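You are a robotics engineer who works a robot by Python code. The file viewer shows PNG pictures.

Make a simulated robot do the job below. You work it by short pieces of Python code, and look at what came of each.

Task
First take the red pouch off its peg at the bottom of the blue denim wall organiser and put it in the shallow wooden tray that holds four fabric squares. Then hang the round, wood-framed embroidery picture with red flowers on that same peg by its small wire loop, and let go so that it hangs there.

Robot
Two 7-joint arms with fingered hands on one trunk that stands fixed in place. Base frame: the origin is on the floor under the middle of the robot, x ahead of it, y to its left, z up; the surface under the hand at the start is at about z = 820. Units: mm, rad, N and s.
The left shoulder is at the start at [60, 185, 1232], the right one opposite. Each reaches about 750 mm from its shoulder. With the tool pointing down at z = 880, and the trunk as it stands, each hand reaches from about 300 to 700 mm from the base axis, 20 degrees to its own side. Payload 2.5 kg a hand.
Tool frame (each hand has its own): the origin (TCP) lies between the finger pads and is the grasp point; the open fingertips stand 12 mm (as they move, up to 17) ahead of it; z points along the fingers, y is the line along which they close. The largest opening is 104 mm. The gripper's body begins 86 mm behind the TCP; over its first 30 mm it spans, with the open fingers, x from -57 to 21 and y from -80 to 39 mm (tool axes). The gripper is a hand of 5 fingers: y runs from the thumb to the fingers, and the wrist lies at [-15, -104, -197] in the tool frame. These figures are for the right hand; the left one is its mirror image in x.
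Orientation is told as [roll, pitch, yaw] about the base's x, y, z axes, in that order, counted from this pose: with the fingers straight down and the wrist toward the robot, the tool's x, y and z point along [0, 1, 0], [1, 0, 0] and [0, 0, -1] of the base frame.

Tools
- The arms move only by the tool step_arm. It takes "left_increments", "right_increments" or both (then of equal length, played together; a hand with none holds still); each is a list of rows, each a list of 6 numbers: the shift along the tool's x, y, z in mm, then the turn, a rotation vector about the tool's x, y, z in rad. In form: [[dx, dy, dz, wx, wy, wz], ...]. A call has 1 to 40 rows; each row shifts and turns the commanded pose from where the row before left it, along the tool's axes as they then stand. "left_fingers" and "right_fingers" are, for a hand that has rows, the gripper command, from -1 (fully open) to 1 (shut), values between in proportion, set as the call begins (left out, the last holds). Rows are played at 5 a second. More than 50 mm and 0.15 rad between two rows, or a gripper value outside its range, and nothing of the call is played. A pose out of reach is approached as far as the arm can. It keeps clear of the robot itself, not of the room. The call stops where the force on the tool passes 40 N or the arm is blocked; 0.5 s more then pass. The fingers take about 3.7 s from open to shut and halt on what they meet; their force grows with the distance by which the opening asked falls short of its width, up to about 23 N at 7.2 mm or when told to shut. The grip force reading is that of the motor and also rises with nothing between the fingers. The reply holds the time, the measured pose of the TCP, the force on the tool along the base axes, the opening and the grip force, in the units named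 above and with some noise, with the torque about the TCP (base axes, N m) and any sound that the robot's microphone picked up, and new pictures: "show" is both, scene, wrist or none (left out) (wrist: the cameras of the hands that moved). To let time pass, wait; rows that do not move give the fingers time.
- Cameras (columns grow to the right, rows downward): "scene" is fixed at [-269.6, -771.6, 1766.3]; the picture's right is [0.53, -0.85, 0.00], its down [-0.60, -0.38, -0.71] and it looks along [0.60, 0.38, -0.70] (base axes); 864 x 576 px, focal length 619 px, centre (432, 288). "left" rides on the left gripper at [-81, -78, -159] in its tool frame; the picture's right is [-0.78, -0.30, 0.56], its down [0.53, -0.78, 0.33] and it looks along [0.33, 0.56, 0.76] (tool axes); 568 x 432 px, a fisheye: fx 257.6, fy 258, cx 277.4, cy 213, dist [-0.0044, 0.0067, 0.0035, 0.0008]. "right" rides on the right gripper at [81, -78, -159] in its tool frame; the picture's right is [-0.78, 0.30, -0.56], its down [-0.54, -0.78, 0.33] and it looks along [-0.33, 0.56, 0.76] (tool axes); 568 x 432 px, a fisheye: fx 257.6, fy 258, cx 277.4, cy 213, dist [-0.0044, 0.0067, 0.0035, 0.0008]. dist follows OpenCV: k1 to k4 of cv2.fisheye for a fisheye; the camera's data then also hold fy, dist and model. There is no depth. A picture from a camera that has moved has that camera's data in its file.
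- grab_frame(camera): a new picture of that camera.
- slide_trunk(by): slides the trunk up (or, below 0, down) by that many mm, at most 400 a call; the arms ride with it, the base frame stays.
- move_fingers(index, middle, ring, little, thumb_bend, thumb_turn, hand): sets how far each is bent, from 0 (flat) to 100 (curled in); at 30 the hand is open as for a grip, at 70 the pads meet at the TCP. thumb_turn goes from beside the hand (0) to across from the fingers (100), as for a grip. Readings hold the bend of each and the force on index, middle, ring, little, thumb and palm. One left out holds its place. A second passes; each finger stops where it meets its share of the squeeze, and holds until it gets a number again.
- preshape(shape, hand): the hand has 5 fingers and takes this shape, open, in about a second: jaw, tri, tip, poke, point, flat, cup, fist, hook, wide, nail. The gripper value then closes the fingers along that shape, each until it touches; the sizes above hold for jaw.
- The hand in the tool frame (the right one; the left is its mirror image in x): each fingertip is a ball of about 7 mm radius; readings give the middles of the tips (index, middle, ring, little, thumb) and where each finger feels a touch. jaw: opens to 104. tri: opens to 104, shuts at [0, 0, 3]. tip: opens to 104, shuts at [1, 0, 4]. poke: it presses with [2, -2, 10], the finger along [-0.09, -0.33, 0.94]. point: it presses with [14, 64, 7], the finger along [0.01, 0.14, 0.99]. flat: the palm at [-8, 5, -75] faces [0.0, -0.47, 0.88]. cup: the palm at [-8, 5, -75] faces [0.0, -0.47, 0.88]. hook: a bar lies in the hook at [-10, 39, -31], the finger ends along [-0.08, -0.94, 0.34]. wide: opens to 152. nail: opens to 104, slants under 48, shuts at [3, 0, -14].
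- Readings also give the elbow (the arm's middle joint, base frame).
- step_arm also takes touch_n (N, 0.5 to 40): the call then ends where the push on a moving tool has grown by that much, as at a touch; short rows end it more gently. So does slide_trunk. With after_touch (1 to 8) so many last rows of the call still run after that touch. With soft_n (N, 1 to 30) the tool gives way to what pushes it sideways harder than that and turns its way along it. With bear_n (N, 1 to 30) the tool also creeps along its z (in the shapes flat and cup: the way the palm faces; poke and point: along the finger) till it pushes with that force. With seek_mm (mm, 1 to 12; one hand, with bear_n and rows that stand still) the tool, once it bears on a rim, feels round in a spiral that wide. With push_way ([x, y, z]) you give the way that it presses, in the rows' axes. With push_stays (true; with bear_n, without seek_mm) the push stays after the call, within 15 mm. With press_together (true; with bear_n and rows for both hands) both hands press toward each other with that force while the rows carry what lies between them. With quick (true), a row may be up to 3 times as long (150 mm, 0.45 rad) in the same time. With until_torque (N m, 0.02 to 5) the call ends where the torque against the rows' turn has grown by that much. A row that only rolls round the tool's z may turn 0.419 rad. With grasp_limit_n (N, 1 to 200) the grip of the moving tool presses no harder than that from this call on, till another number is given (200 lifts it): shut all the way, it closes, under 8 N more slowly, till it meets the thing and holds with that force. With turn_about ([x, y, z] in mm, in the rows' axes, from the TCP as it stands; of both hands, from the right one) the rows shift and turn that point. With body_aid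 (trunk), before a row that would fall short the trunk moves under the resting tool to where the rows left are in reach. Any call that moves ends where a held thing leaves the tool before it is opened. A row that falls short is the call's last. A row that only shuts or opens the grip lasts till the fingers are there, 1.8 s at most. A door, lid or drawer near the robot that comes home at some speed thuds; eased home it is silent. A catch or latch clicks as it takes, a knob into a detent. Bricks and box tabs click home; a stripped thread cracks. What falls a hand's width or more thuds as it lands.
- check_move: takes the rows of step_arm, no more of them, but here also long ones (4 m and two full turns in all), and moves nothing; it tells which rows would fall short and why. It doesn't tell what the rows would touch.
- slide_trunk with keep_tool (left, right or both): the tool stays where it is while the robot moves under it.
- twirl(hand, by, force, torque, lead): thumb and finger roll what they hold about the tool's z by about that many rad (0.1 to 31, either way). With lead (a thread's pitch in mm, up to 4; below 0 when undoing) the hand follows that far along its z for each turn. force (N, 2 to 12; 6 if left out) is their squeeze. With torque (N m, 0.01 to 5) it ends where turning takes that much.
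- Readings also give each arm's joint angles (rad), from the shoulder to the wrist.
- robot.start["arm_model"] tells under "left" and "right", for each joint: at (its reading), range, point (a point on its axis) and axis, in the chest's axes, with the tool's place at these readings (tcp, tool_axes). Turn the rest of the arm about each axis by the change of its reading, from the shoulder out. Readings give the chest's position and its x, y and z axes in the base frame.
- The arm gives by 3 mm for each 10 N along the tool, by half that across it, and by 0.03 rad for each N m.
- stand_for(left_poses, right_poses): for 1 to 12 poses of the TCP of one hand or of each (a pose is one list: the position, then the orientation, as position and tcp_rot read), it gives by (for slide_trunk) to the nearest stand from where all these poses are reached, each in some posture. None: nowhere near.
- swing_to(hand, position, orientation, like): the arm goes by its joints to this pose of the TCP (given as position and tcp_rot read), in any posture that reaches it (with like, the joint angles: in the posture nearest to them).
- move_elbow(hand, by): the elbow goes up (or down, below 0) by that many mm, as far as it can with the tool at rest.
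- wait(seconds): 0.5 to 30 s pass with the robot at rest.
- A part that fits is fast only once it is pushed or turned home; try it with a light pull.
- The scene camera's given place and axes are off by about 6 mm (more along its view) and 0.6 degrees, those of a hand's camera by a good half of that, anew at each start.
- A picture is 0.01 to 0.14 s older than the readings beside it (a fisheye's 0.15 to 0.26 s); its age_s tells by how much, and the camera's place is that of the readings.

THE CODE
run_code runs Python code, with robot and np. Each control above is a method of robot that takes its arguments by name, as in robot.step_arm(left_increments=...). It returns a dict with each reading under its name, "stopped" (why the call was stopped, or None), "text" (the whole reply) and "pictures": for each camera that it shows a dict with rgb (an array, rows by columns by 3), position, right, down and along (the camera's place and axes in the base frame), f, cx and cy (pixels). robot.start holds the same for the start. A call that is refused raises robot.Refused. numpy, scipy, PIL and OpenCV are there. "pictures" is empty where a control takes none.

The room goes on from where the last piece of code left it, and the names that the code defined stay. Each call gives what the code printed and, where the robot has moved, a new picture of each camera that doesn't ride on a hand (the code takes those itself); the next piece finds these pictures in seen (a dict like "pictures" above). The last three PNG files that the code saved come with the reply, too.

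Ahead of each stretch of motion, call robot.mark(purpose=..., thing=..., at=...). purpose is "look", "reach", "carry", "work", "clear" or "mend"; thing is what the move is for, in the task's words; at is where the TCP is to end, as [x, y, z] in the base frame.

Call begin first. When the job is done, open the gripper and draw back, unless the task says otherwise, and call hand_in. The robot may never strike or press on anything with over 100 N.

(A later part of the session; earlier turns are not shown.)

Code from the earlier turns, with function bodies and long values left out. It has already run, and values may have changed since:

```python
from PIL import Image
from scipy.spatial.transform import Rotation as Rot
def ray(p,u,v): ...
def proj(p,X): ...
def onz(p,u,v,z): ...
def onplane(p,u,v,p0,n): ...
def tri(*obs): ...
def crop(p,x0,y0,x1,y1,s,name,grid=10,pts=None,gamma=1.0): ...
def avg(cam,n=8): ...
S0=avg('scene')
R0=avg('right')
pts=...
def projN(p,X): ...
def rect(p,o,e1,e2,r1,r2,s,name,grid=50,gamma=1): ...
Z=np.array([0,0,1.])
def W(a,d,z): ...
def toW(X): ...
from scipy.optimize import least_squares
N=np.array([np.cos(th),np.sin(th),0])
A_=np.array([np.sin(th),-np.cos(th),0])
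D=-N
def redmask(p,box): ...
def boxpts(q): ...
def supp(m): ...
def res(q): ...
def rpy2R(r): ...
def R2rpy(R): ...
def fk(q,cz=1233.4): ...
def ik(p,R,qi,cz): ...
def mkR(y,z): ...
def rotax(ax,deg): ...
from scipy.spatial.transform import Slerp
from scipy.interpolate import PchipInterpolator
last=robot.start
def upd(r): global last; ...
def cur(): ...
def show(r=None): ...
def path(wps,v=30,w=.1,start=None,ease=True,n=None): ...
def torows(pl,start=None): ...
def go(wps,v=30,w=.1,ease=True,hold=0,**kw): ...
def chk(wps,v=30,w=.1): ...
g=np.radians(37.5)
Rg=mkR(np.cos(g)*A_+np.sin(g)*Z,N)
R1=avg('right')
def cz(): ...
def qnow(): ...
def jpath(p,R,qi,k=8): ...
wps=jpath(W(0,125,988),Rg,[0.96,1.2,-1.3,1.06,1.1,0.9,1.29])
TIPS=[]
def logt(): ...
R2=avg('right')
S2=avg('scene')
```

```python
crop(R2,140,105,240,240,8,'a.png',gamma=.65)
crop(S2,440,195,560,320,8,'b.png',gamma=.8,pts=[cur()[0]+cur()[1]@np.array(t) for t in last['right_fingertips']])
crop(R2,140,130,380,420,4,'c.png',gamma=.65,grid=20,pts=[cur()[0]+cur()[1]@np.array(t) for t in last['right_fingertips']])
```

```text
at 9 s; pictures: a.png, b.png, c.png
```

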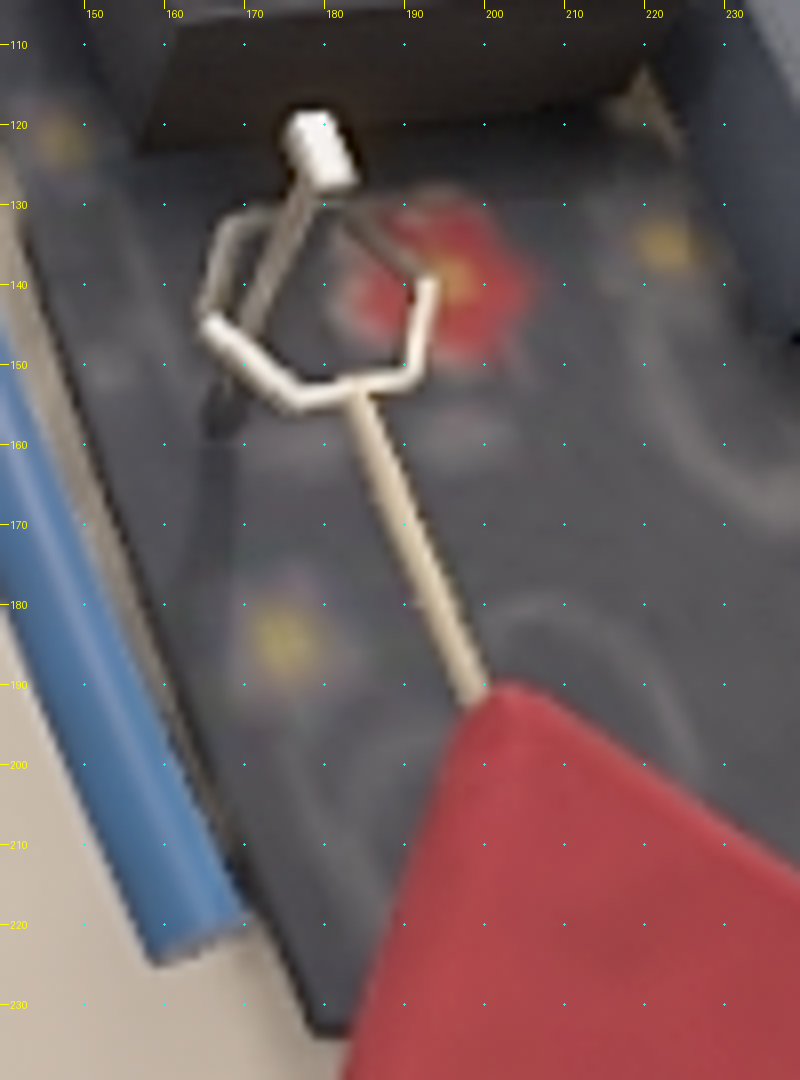

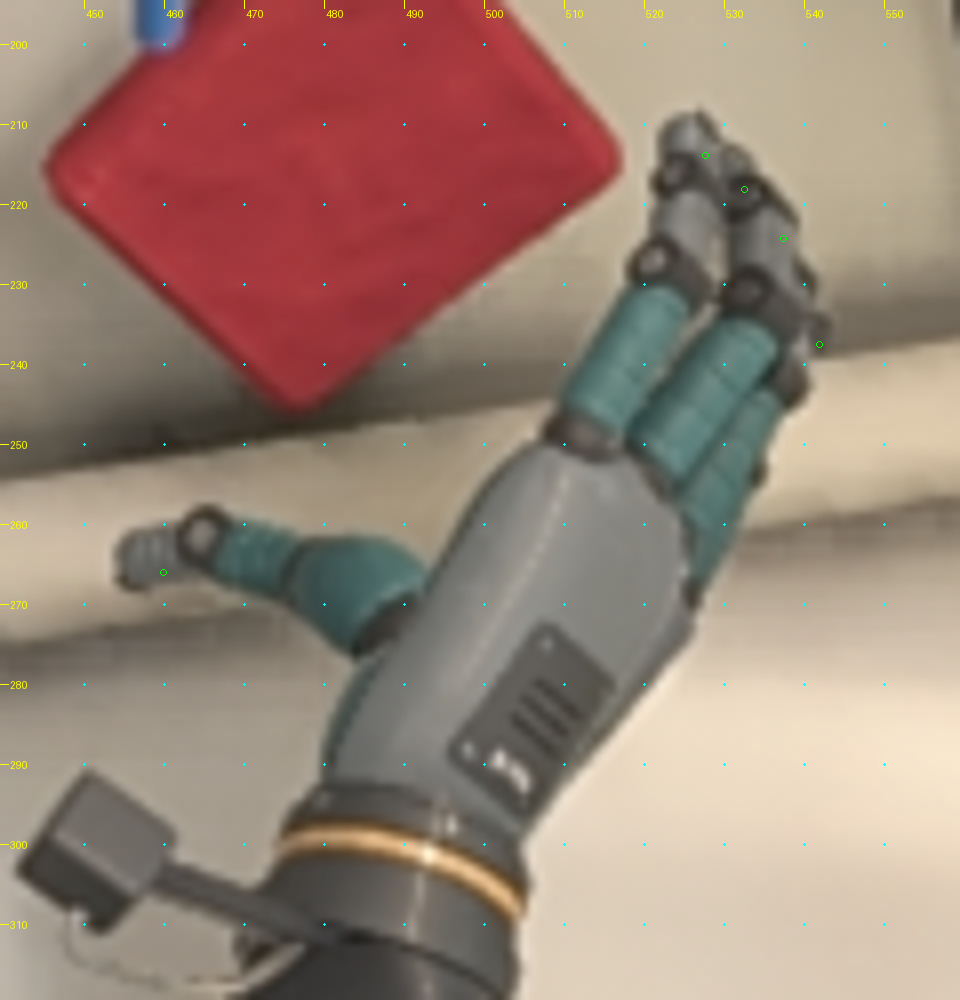

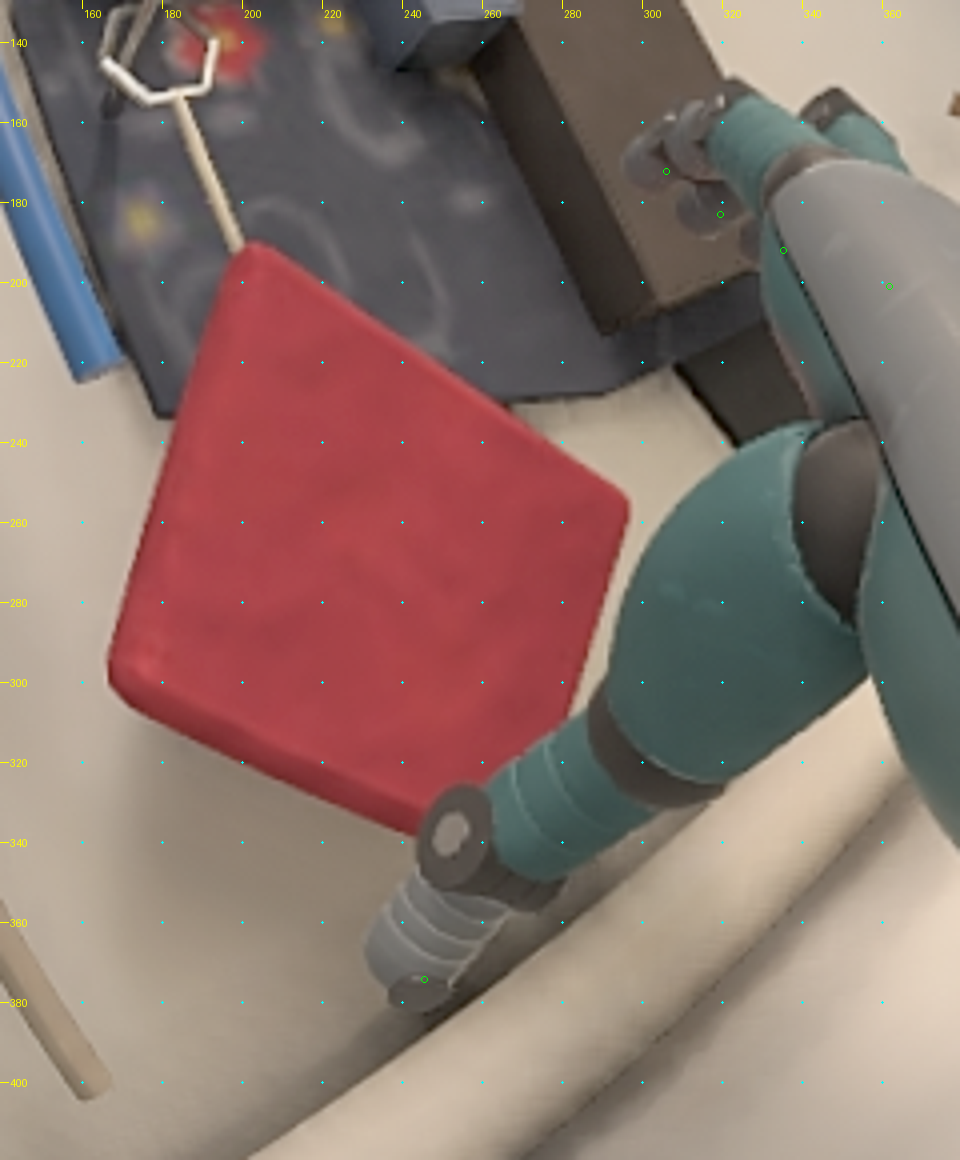

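```python
CAM={'S':S0,'R0':R0,'R1':R1,'R2':R2}
OBS={k:{'S':a,'R0':b} for k,(a,b) in pts.items() if not k.startswith('pouch') and k not in('ring top','string bottom')}
def add(c,d):
    for k,v in d.items(): OBS.setdefault(k,{})[c]=v
add('R1',{'peg root':(348.5,7),'peg bend':(369.3,32.5),'peg tip':(374.3,28.5),'ring bottom':(354.7,35.7),'org BL':(304.3,38.7),'org flower':(372.3,11.7),'org yellow':(333,21.7),'org yellow2':(384,22),'blue end':(309,66),'blk BL':(323.7,109.5),'blk BR':(345,111.5),'rod end':(222,103),'hoop fl1':(145,253.7),'hoop fl2':(136,195.2),'hoop fl3':(176.3,229.3)})
add('R2',{'peg root':(167,157.3),'peg bend':(180.7,127.5),'peg tip':(177.7,119.5),'ring bottom':(183.7,153),'org BL':(178.5,234),'org flower':(195.2,139.5),'org yellow':(175,184.5),'org yellow2':(222.7,135.2),'blue end':(164.3,222.3),'rod end':(163,402),'brown BL':(304.5,208.5)})
add('S',{'brown BL':(549,185.3),'brown BR':(594,180.5),'mat':(681.5,317.5)}); add('R0',{'brown BL':(307,123.5),'brown BR':(329.5,125.5),'trayTL':(227,304.8),'trayBL':(250.5,401.3)}); add('R1',{'brown BL':(354.5,82.5),'brown BR':(375,91),'trayBL':(297,424.5),'trayBR':(380.5,368)})
add('S',{'trayTL':(460,400),'trayBL':(473.7,532.5),'trayBR':(643.5,523)})
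del OBS['mat']
FIX=[('S',(525.3,212.3),cur()[0]+cur()[1]@np.array(last['right_fingertips'][0])),('S',(457.3,264.8),cur()[0]+cur()[1]@np.array(last['right_fingertips'][4])),
     ('R2',(302.3,169.5),cur()[0]+cur()[1]@np.array(last['right_fingertips'][0])),('R2',(316,181.3),cur()[0]+cur()[1]@np.array(last['right_fingertips'][1])),('R2',(242.5,371),cur()[0]+cur()[1]@np.array(last['right_fingertips'][4]))]
def corr(p,c):
    M=np.stack([p['right'],p['down'],p['along']],1); M2=M@Rot.from_rotvec(c[3:]).as_matrix()
    q=dict(p); q['position']=p['position']+M@c[:3]; q['right'],q['down'],q['along']=M2.T; return q
def bundle(verbose=True):
    global CS,CR,XP
    keys=[k for k in OBS if len(OBS[k])>1]; hc=[c for c in CAM if c!='S']
    X0=np.array([tri(*[(CAM[c],*uv) for c,uv in OBS[k].items()])[0] for k in keys])
    def r(x):
        ex=x[12:12+6*len(hc)].reshape(-1,6)
        cams={'S':corr(CAM['S'],x[:6])}; cams.update({c:corr(CAM[c],x[6:12]+ex[i]) for i,c in enumerate(hc)})
        X=x[12+6*len(hc):].reshape(-1,3); o=[]
        for k,Xk in zip(keys,X):
            for c,uv in OBS[k].items(): o+=list((proj(cams[c],Xk)-uv)/.5)
        for c,uv,Xf in FIX: o+=list((proj(cams[c],Xf)-uv)/1.)
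        return np.r_[o,x[:3]/5,x[3:6]/.008,x[6:9]/3,x[9:12]/.005,(ex/[.4,.4,.4,.001,.001,.001]).ravel()]
    f=least_squares(r,np.r_[np.zeros(12+6*len(hc)),X0.ravel()],loss='soft_l1',x_scale='jac')
    CS,CR=f.x[:6],f.x[6:12]; XP=dict(zip(keys,f.x[12+6*len(hc):].reshape(-1,3)))
    print(CS,CR,np.std(f.fun))
    if verbose:
        for k in keys: print(k,toW(XP[k]))
bundle()
rect(corr(R2,CR),W(0,57,0),A_,-Z,(-130,130),(-1180,-880),3,'a.png',grid=20)
rect(corr(R1,CR),W(0,57,0),A_,-Z,(-130,130),(-1180,-880),3,'b.png',grid=20)
rect(corr(S0,CS),W(0,57,0),A_,-Z,(-130,130),(-1180,-880),3,'c.png',grid=20)
```

```text
[ 2.144  1.909  3.281 -0.001  0.003 -0.002] [ 2.67   0.84  -3.139 -0.003  0.002 -0.   ] 0.5532831498068028
peg root [   3.9    3.  1148.3]
peg bend [   3.6   69.8 1146.8]
peg tip [   3.6   69.9 1157.7]
ring bottom [   3.8   54.6 1123.7]
org BL [ -15.9   -0.5 1051.9]
org flower [  52.6    3.7 1167.1]
org yellow [   1.1    3.9 1109.6]
org yellow2 [  97.8    4.5 1166.7]
blue end [ -51.2   81.7 1051.3]
blk BL [223.6  -1.5 872.4]
blk BR [312.1   0.3 882.3]
rod end [-120.6   48.4  910.8]
hoop fl1 [-283.5  257.9  825.1]
hoop fl2 [-275.8  165.   823.7]
hoop fl3 [-224.4  231.6  824.8]
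trayTL [-121.5  388.2  845.5]
trayBL [-161.   623.9  845.1]
trayBR [ 94.4 666.8 846.7]
brown BL [ 151.7   35.7 1020. ]
brown BR [ 249.3   36.4 1019.6]
at 9 s; pictures: a.png, b.png, c.png
```

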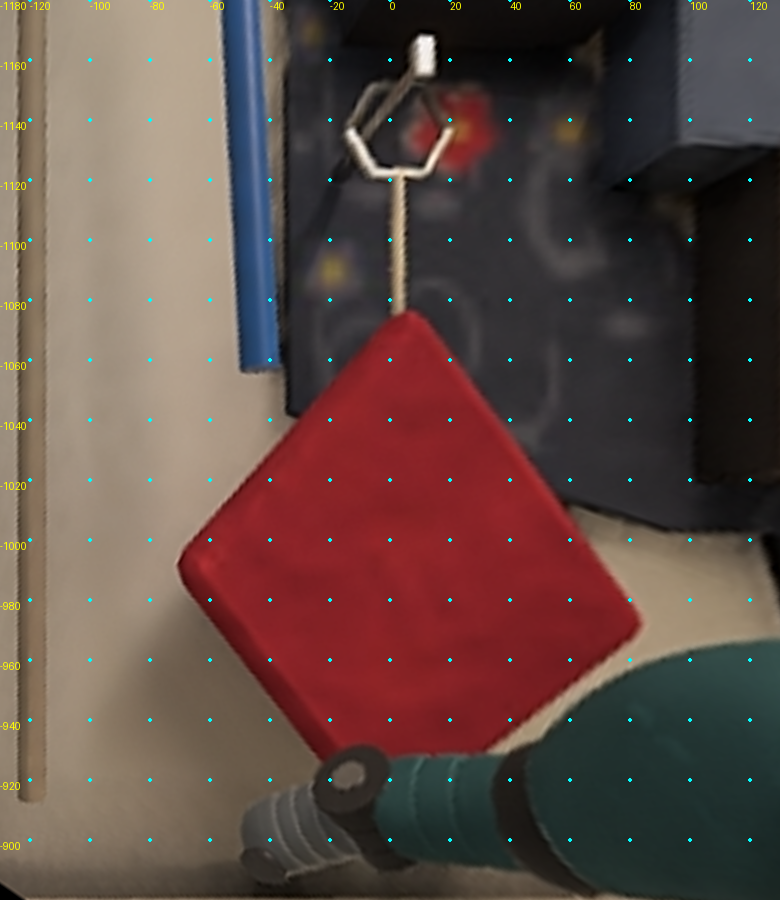

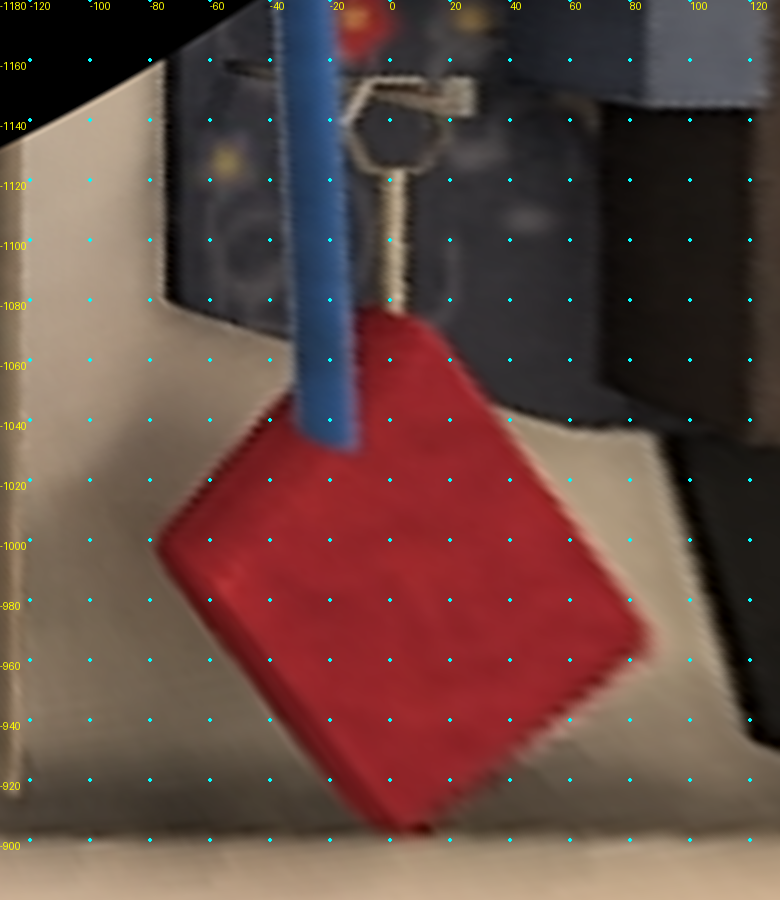

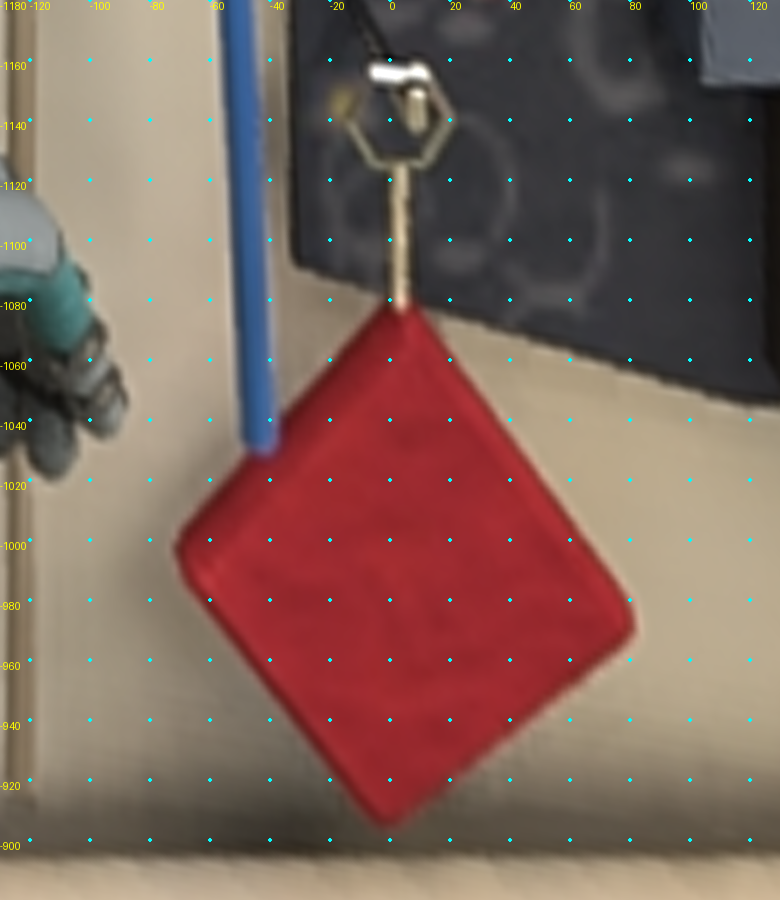

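```python
robot.mark(purpose='reach',thing='red pouch',at=[float(x) for x in W(3,51,987)])
go([(W(3,51,987),Rg)],v=14,right_fingers=-0.8); logt()
upd(robot.step_arm(right_increments=[[0]*6]*2,right_fingers=-0.25,grasp_limit_n=12)); show(); logt()
R3=avg('right'); S3=avg('scene')
Image.fromarray(R3['rgb']).resize((1136,864),Image.LANCZOS).save('a.png')
crop(S3,430,115,550,275,7,'b.png',gamma=.8)
```

```text
7 rows
t 10.6 stop None W [  3.1  51.1 987. ] rot [1.571, -0.651, -0.785] F [0.1, 0.4, -0.1] M [-0.03, 0.0, 0.03]
  gap 138.6 grip 0.1 bend [21.0, 21.0, 19.0, 9.0, 0.0, 100.0] ff [0.0, 0.1, 0.1, 0.0, 0.0, 0.0]
  tips [[5.9, 75.5, -7.5], [-10.4, 74.8, -7.0], [-28.2, 76.0, -10.7], [-43.7, 72.1, -31.2], [-0.5, -77.2, -8.8]] q [0.923, 1.044, -1.124, 1.159, 1.059, 0.637, 1.309] elb [-248.9  422.4  975.9] chest [1.7, -1.7, 1062.4]
   right joints allow a turn about the tool's z of [0.524, -0.524]
t 12.1 stop None W [  1.6  52.1 988. ] rot [1.575, -0.652, -0.79] F [-0.6, -0.4, 1.7] M [0.04, -0.04, 0.02]
  gap 108.4 grip 11.6 bend [27.0, 30.0, 31.0, 34.0, 38.0, 96.0] ff [11.9, 1.6, 1.3, 0.0, 13.6, 0.0]
  tips [[6.9, 62.0, 0.2], [-11.0, 59.1, 2.5], [-27.2, 58.0, 0.8], [-43.1, 54.1, -18.0], [2.1, -63.0, -1.2]] q [0.923, 1.042, -1.122, 1.159, 1.061, 0.641, 1.311] elb [-248.9  422.4  975.9] chest [1.2, -1.6, 1062.4]
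   right_mean force [0.02, 0.22, 1.01]
   right_touch [[7.5, 53.6, -5.2], [-10.8, 53.2, 2.7], [-26.9, 52.2, -1.1], None, [2.1, -56.5, -8.4]]
   right joints allow a turn about the tool's z of [0.524, -0.524]
at 12 s; pictures: scene, a.png, b.png
```

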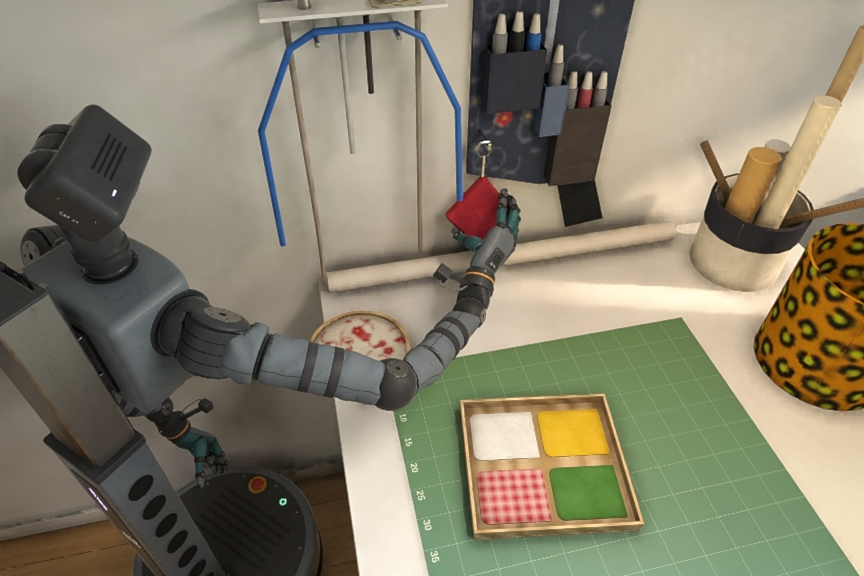

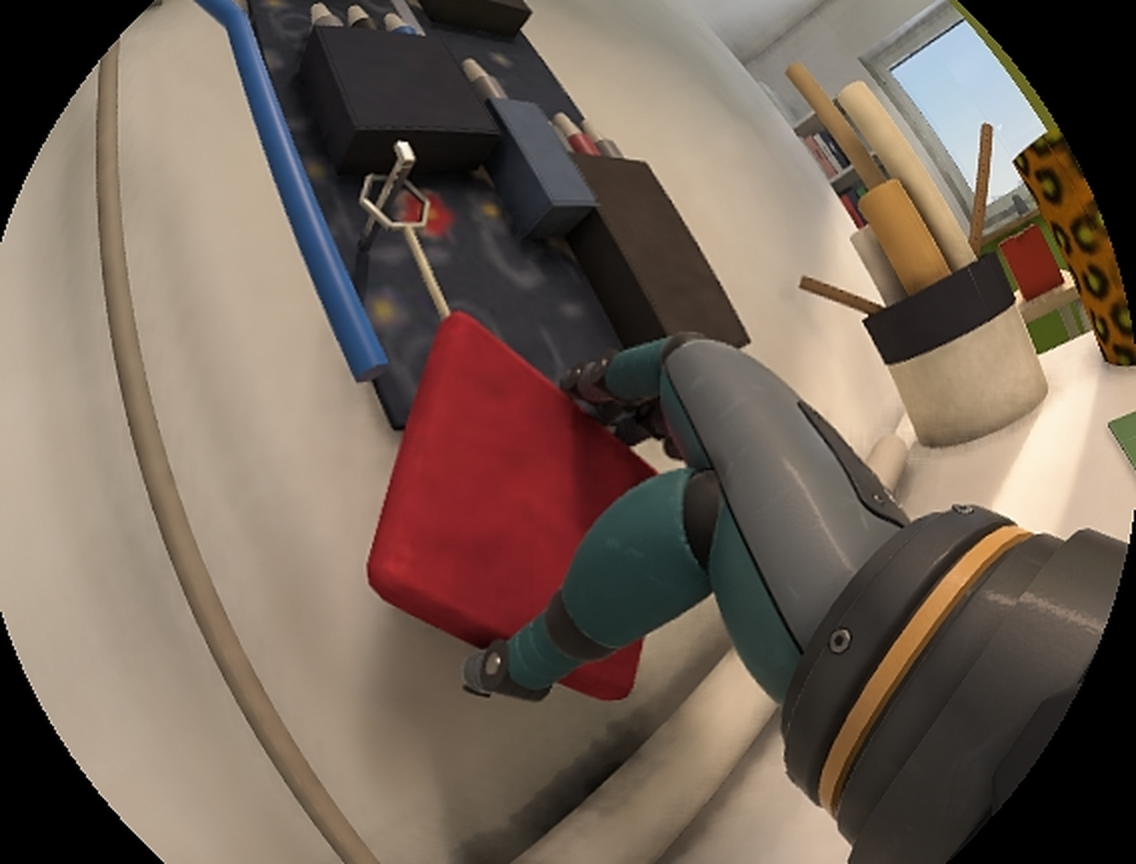

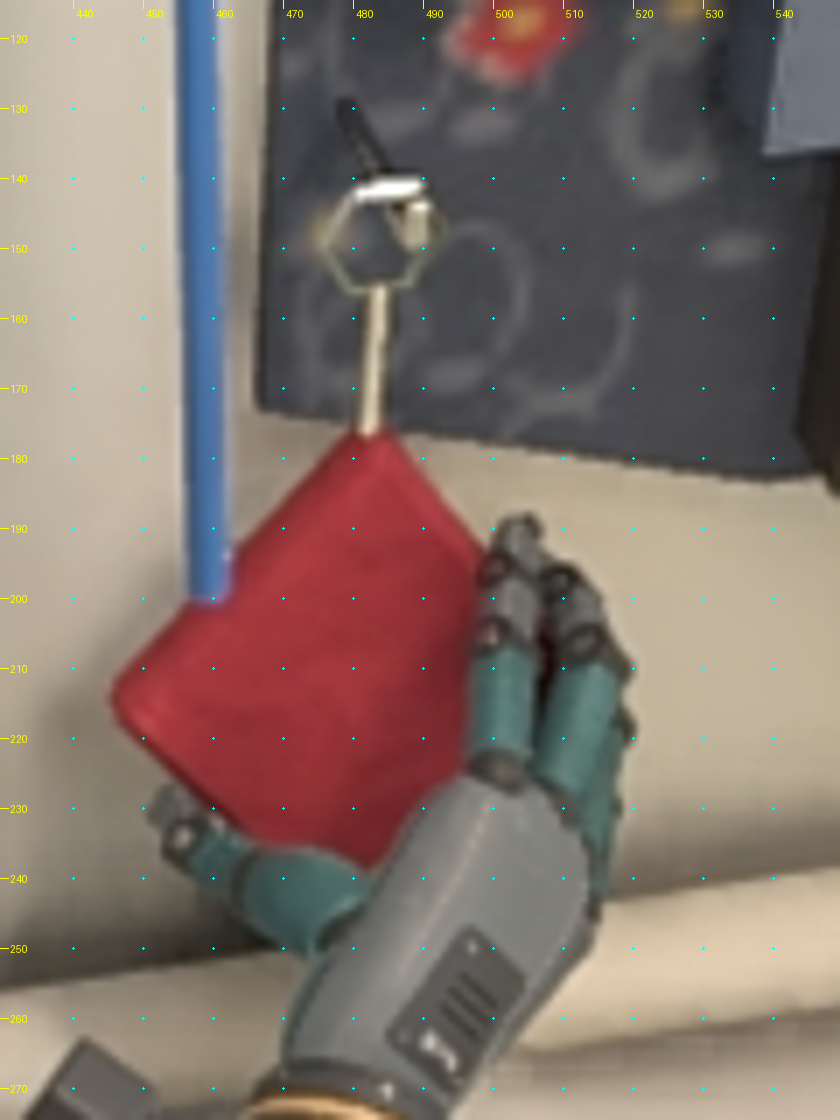

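```python
print(toW(tri((corr(S3,CS),483.8,149),(corr(R3,CR),197.5,100.5))[0]))
robot.mark(purpose='carry',thing='red pouch',at=[float(x) for x in W(-10,530,842)])
p,R=cur(); go([(p+Z*14+A_*3,R)],v=6,hold=2)
R4=avg('right'); S4=avg('scene')
crop(R4,160,55,270,200,7,'a.png',gamma=.7,pts=None)
crop(S4,440,120,520,230,9,'b.png',gamma=.8)
Image.fromarray(R4['rgb']).resize((1136,864),Image.LANCZOS).save('c.png')
```

```text
[   0.9   53.4 1137.1]
5 rows
t 13.6 stop None W [   5.5   50.1 1001.9] rot [1.573, -0.648, -0.786] F [0.3, -1.3, 0.7] M [0.05, 0.08, -0.01]
  gap 102.8 grip 11.9 bend [32.0, 36.0, 32.0, 38.0, 38.0, 97.0] ff [9.5, 1.1, 0.0, 0.0, 10.8, 0.0]
  tips [[6.6, 54.0, 3.7], [-11.4, 50.8, 4.5], [-27.2, 56.1, 0.6], [-42.6, 49.5, -16.0], [0.3, -60.1, 0.1]] q [0.953, 1.052, -1.121, 1.168, 1.051, 0.606, 1.332] elb [-247.2  424.8  981.5] chest [1.7, -1.7, 1062.4]
   right_mean force [0.31, -0.57, -0.11]
   right_touch [[5.9, 46.1, -3.2], [-10.7, 46.1, 3.9], None, None, [1.5, -53.4, -8.9]]
   right joints allow a turn about the tool's z of [0.524, -0.524]
at 14 s; pictures: scene, a.png, b.png, c.png
```

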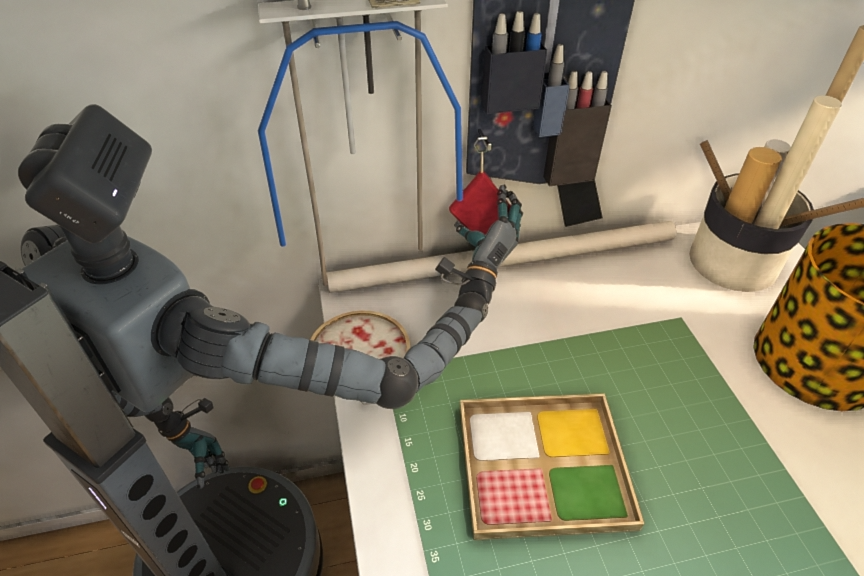

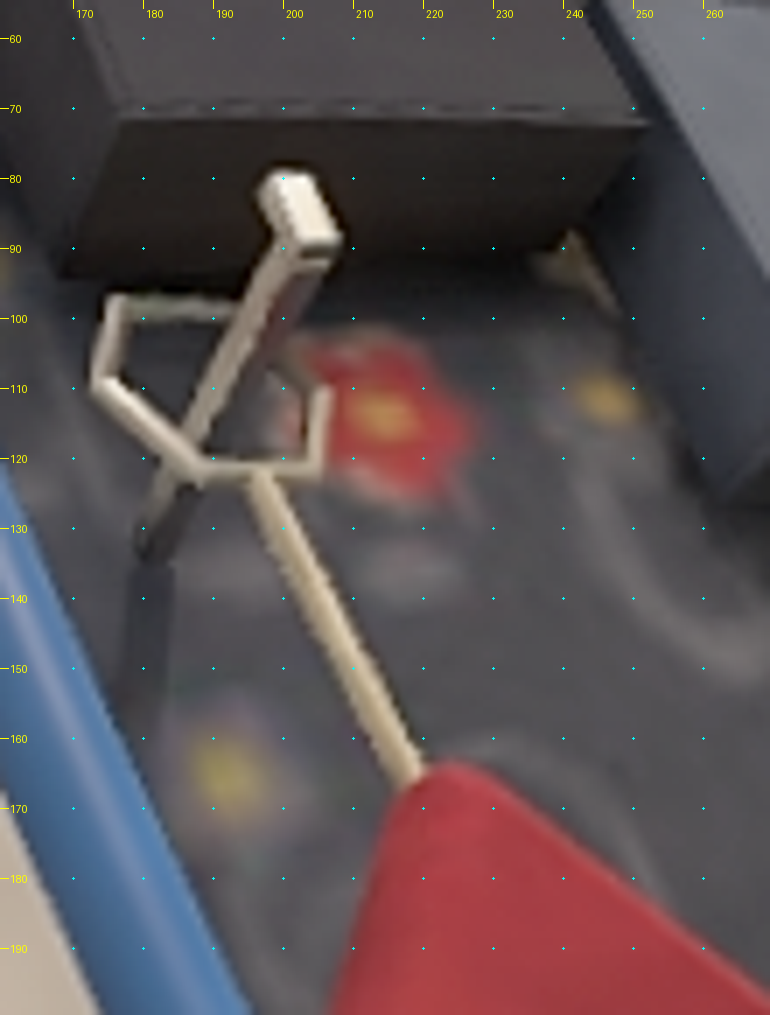

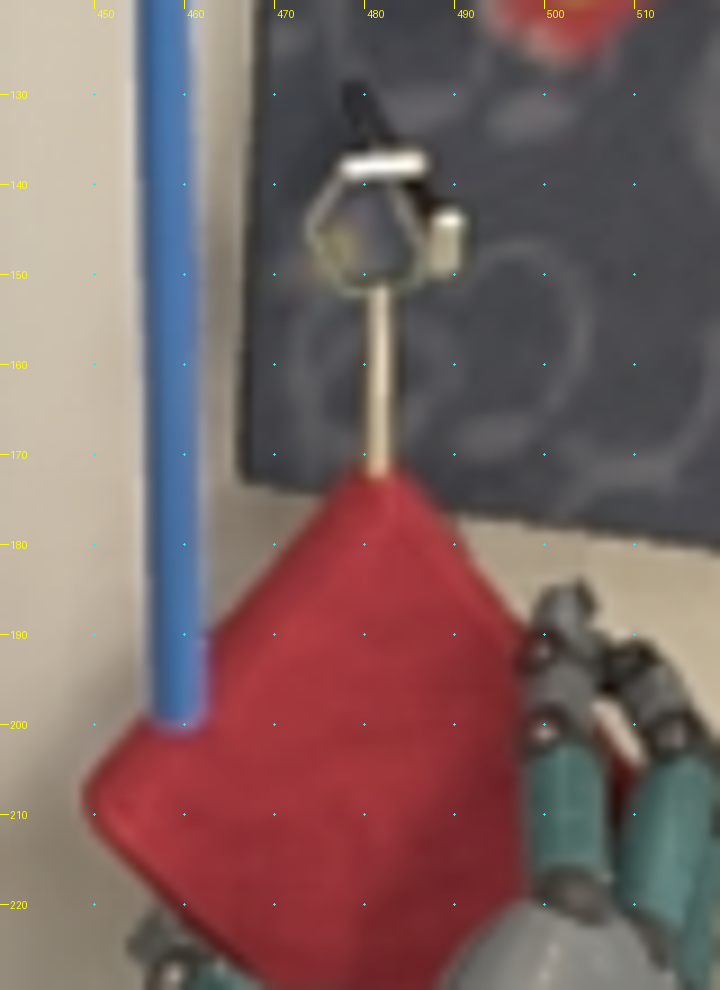

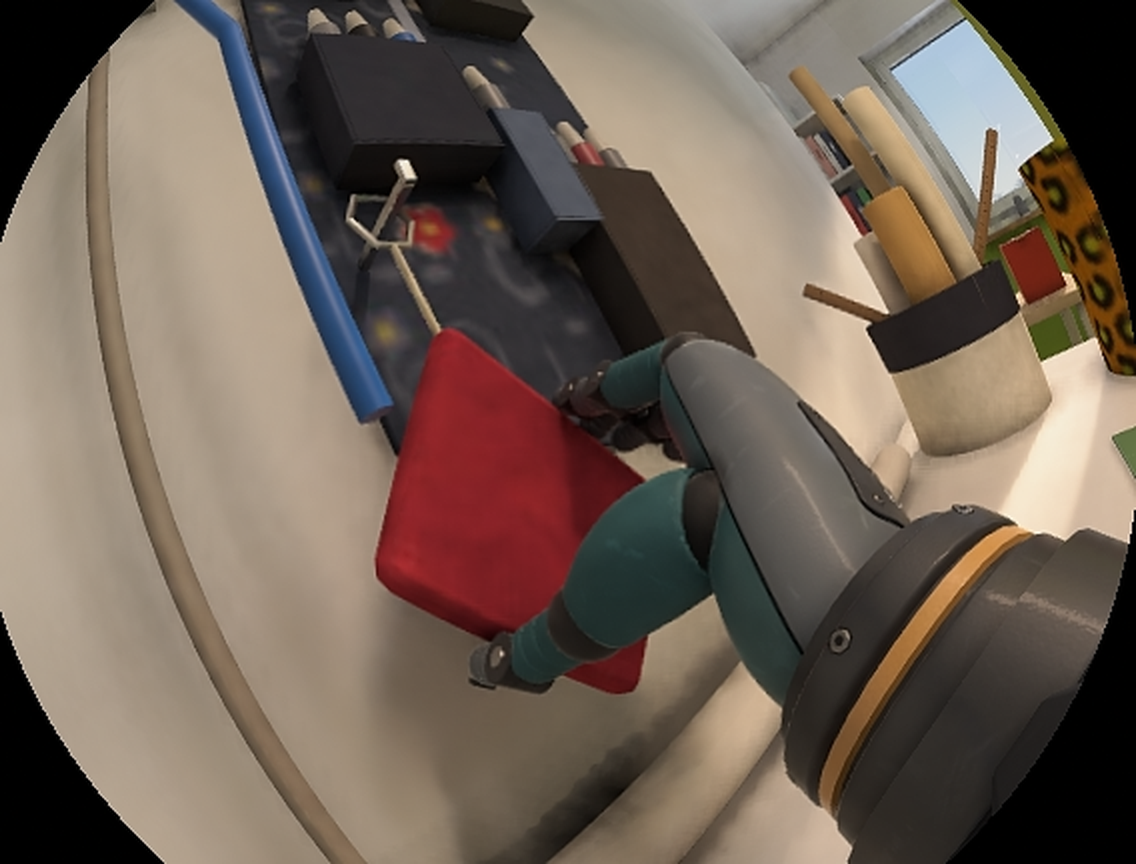

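```python
s,r_=corr(S4,CS),corr(R4,CR)
for k,a,b in[('ringTL',(477.7,138.2),(176,97.5)),('ringL',(473.8,145.3),(173.8,109)),('ringBL',(477.7,152.2),(188.5,122)),('ringBR',(485.5,151.3),(204.5,121.5)),('ringB',(481.5,151.7),(196.5,121.7)),('string',(481.5,172.3),(219,166.5)),('left',(449.3,208),(189.5,286))]:
    X,e=tri((s,*a),(r_,*b)); print(k,toW(X),e)
for k,uv in[('peg tip',(200.3,79.7)),('peg bend',(204.3,90.5)),('peg root',(181,133)),('org flower',(214.5,114))]: print(k,proj(r_,XP[k]),uv)
print(last['text'])
pp,RR=cur()
crop(R4,180,150,370,360,5,'a.png',gamma=.6,pts=[pp+RR@np.array(t) for t in last['right_fingertips']+[t for t in last['right_touch'] if t]])
crop(R3,180,150,370,360,5,'b.png',gamma=.6)
crop(S4,430,115,550,275,7,'c.png',gamma=.8)
```

```text
ringTL [ -11.1   47.2 1158. ] [0.3, 0.3]
ringL [ -17.9   48.  1144.5] [0.1, 0.1]
ringBL [  -9.5   48.2 1128.7] [0.1, 0.1]
ringBR [   6.    47.  1127.8] [0.0, 0.0]
ringB [  -1.9   47.6 1128.3] [0.0, 0.0]
string [   0.4   47.9 1082.6] [0.3, 0.3]
left [ -61.7   50.9 1009.4] [0.1, 0.1]
peg tip [200.021  78.87 ] (200.3, 79.7)
peg bend [204.128  87.934] (204.3, 90.5)
peg root [180.951 132.221] (181, 133)
org flower [214.491 113.024] (214.5, 114)
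clock: 13.6
left_position: [73.9, 59.4, 395.3]
left_tcp_rot: [-0.442, 0.751, 0.364]
left_ft_force: [0.1, 0.9, -1.0]
left_mean force: [-0.19, 0.1, -0.12]
left_moment: [-0.04, 0.0, -0.02]
left_finger_gap: 103.8
left_grasp_force: 0.1
left_shape: jaw
left_bend: [30.0, 30.0, 30.0, 30.0, 30.0, 97.0]
left_finger forces: [0.1, 0.1, 0.0, 0.1, 0.0, 0.1]
left_fingertips: [[-6.2, 59.0, 3.6], [12.0, 58.3, 3.4], [27.9, 60.5, -0.9], [43.4, 57.5, -18.9], [0.1, -59.4, 1.9]]
left_joint angles: [-0.473, 0.099, -0.253, 1.082, 0.611, -0.508, 0.396]
left_elbow: [-44.9, 210.3, 809.3]
right_position: [630.1, -326.6, 1001.9]
right_tcp_rot: [1.573, -0.648, -0.786]
right_ft_force: [0.3, -1.3, 0.7]
right_mean force: [0.31, -0.57, -0.11]
right_moment: [0.05, 0.08, -0.01]
right_finger_gap: 102.8
right_grasp_force: 11.9
right_shape: wide
right_bend: [32.0, 36.0, 32.0, 38.0, 38.0, 97.0]
right_finger forces: [9.5, 1.1, 0.0, 0.0, 10.8, 0.0]
right_fingertips: [[6.6, 54.0, 3.7], [-11.4, 50.8, 4.5], [-27.2, 56.1, 0.6], [-42.6, 49.5, -16.0], [0.3, -60.1, 0.1]]
right_touch: [[5.9, 46.1, -3.2], [-10.7, 46.1, 3.9], -, -, [1.5, -53.4, -8.9]]
right_joint angles: [0.953, 1.052, -1.121, 1.168, 1.051, 0.606, 1.332]
right_elbow: [186.4, -412.9, 981.5]
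right joints allow a turn about the tool's z of: [0.524, -0.524]
trunk travel left (down, up): [-617.0, 233.0]
chest position: [1.7, -1.7, 1062.4]
chest axes: [[1.0, 0.0, -0.0019], [0.0, 1.0, 0.0015], [0.0019, -0.0015, 1.0]]
at 14 s; pictures: a.png, b.png, c.png
```

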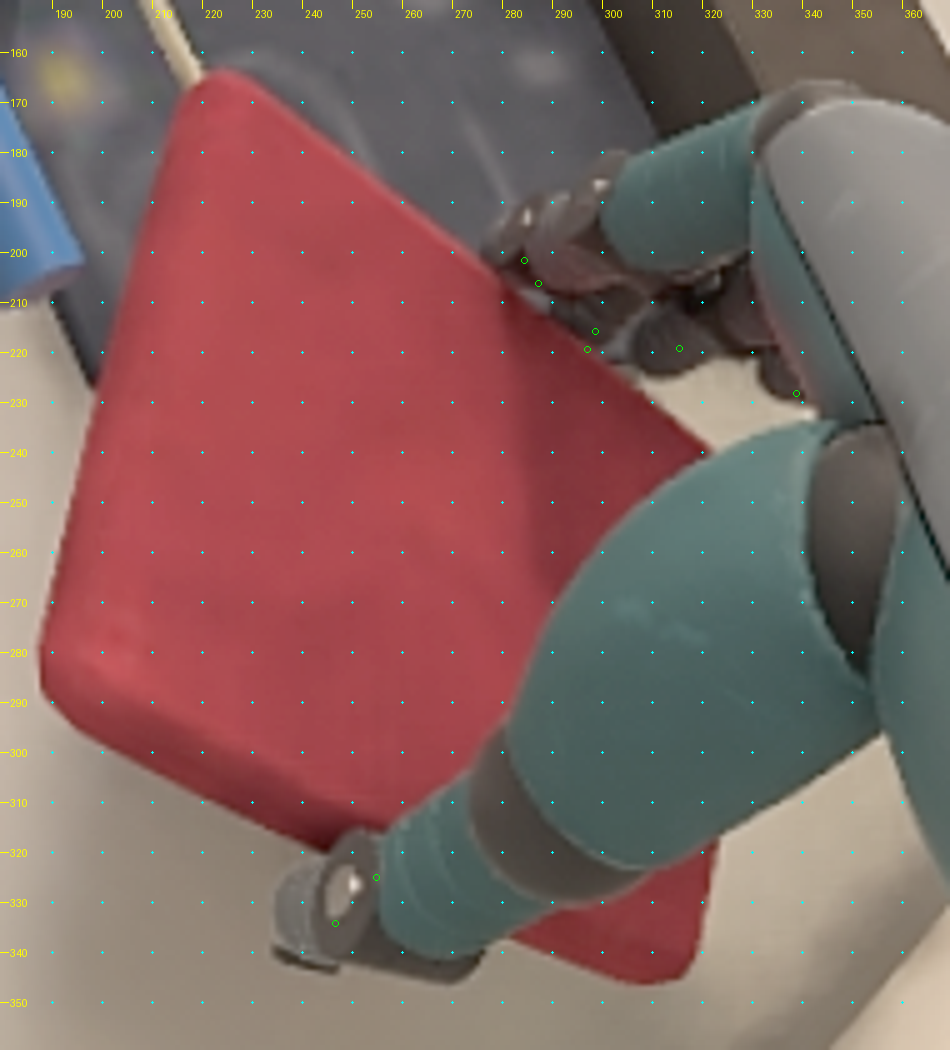

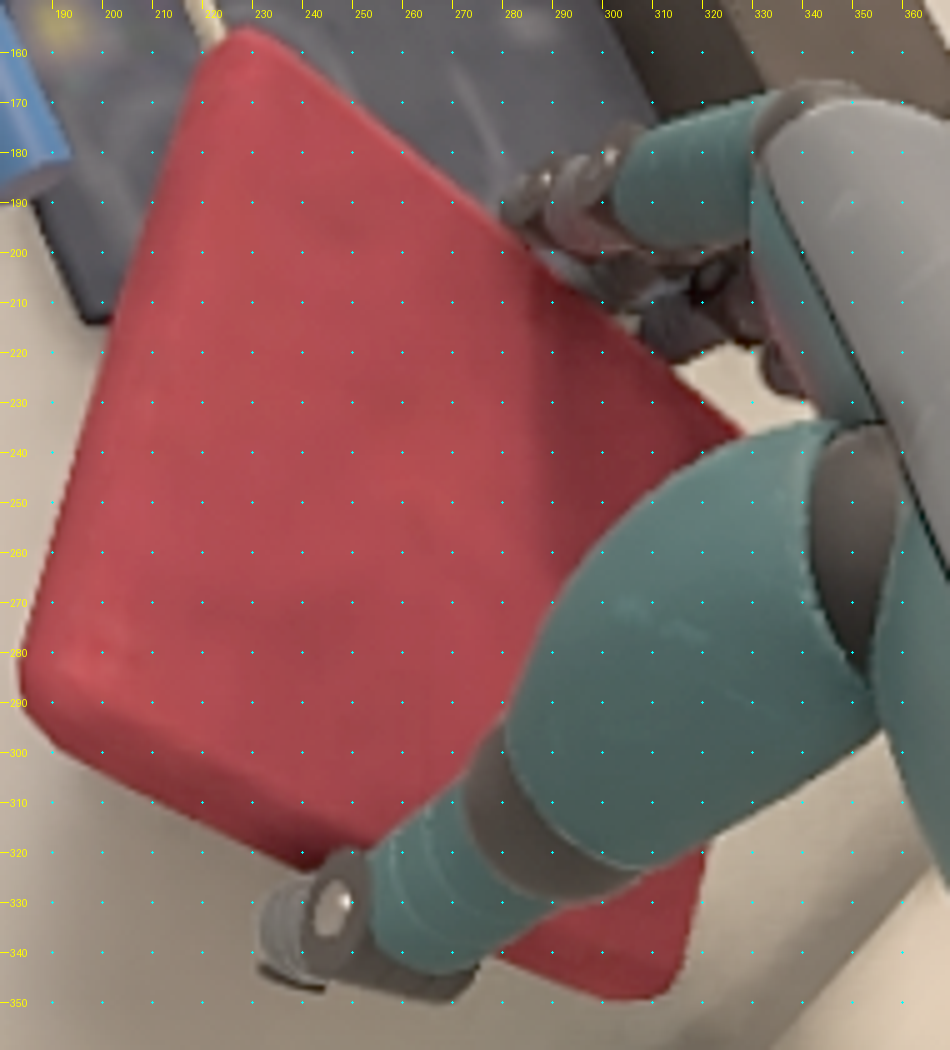

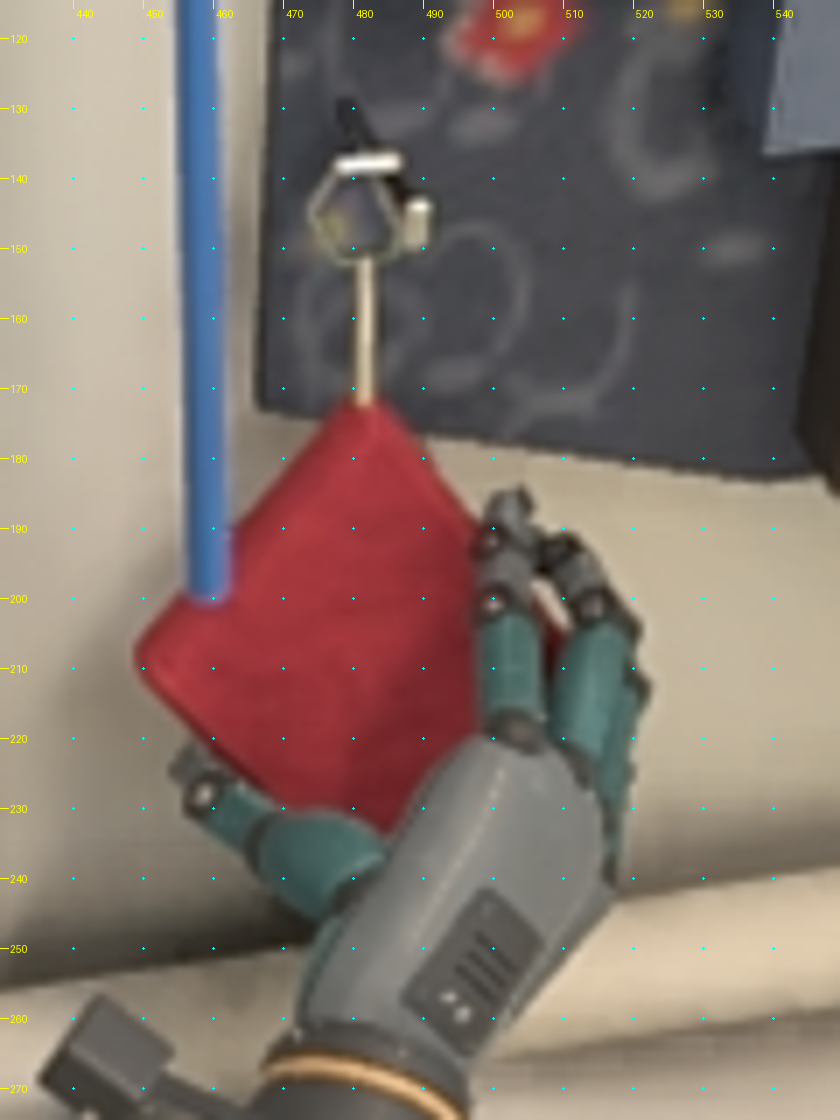

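```python
p,R=cur(); p1=p+A_*6+Z*8.5
go([(p1+D*6,R),(p1+D*52,R)],v=8,touch_n=4)
R5=avg('right'); S5=avg('scene')
Image.fromarray(R5['rgb']).resize((1136,864),Image.LANCZOS).save('a.png')
crop(S5,440,115,560,285,6,'b.png',gamma=.8)
crop(R5,150,75,260,220,7,'c.png',gamma=.7,pts=None)
```

```text
10 rows
t 16.6 stop None W [  10.9  103.  1009.2] rot [1.571, -0.651, -0.784] F [-0.4, 0.9, -0.2] M [-0.01, 0.01, -0.01]
  gap 92.2 grip 0.4 bend [39.0, 38.0, 33.0, 43.0, 29.0, 97.0] ff [1.3, 0.3, 0.0, 0.0, 2.1, 0.0]
  tips [[6.1, 48.2, 3.6], [-10.8, 48.1, 4.2], [-27.1, 56.1, -0.7], [-43.4, 44.2, -13.1], [0.6, -60.4, 1.0]] q [0.923, 1.197, -1.136, 1.215, 1.021, 0.668, 1.442] elb [-253.7  458.9  998.4] chest [1.6, -2.0, 1062.4]
   right_touch [[5.7, 42.3, 2.9], [-10.8, 42.1, 3.4], None, None, [0.0, -52.3, -3.0]]
   right joints allow a turn about the tool's z of [0.698, -0.524]
at 17 s; pictures: scene, a.png, b.png, c.png
```

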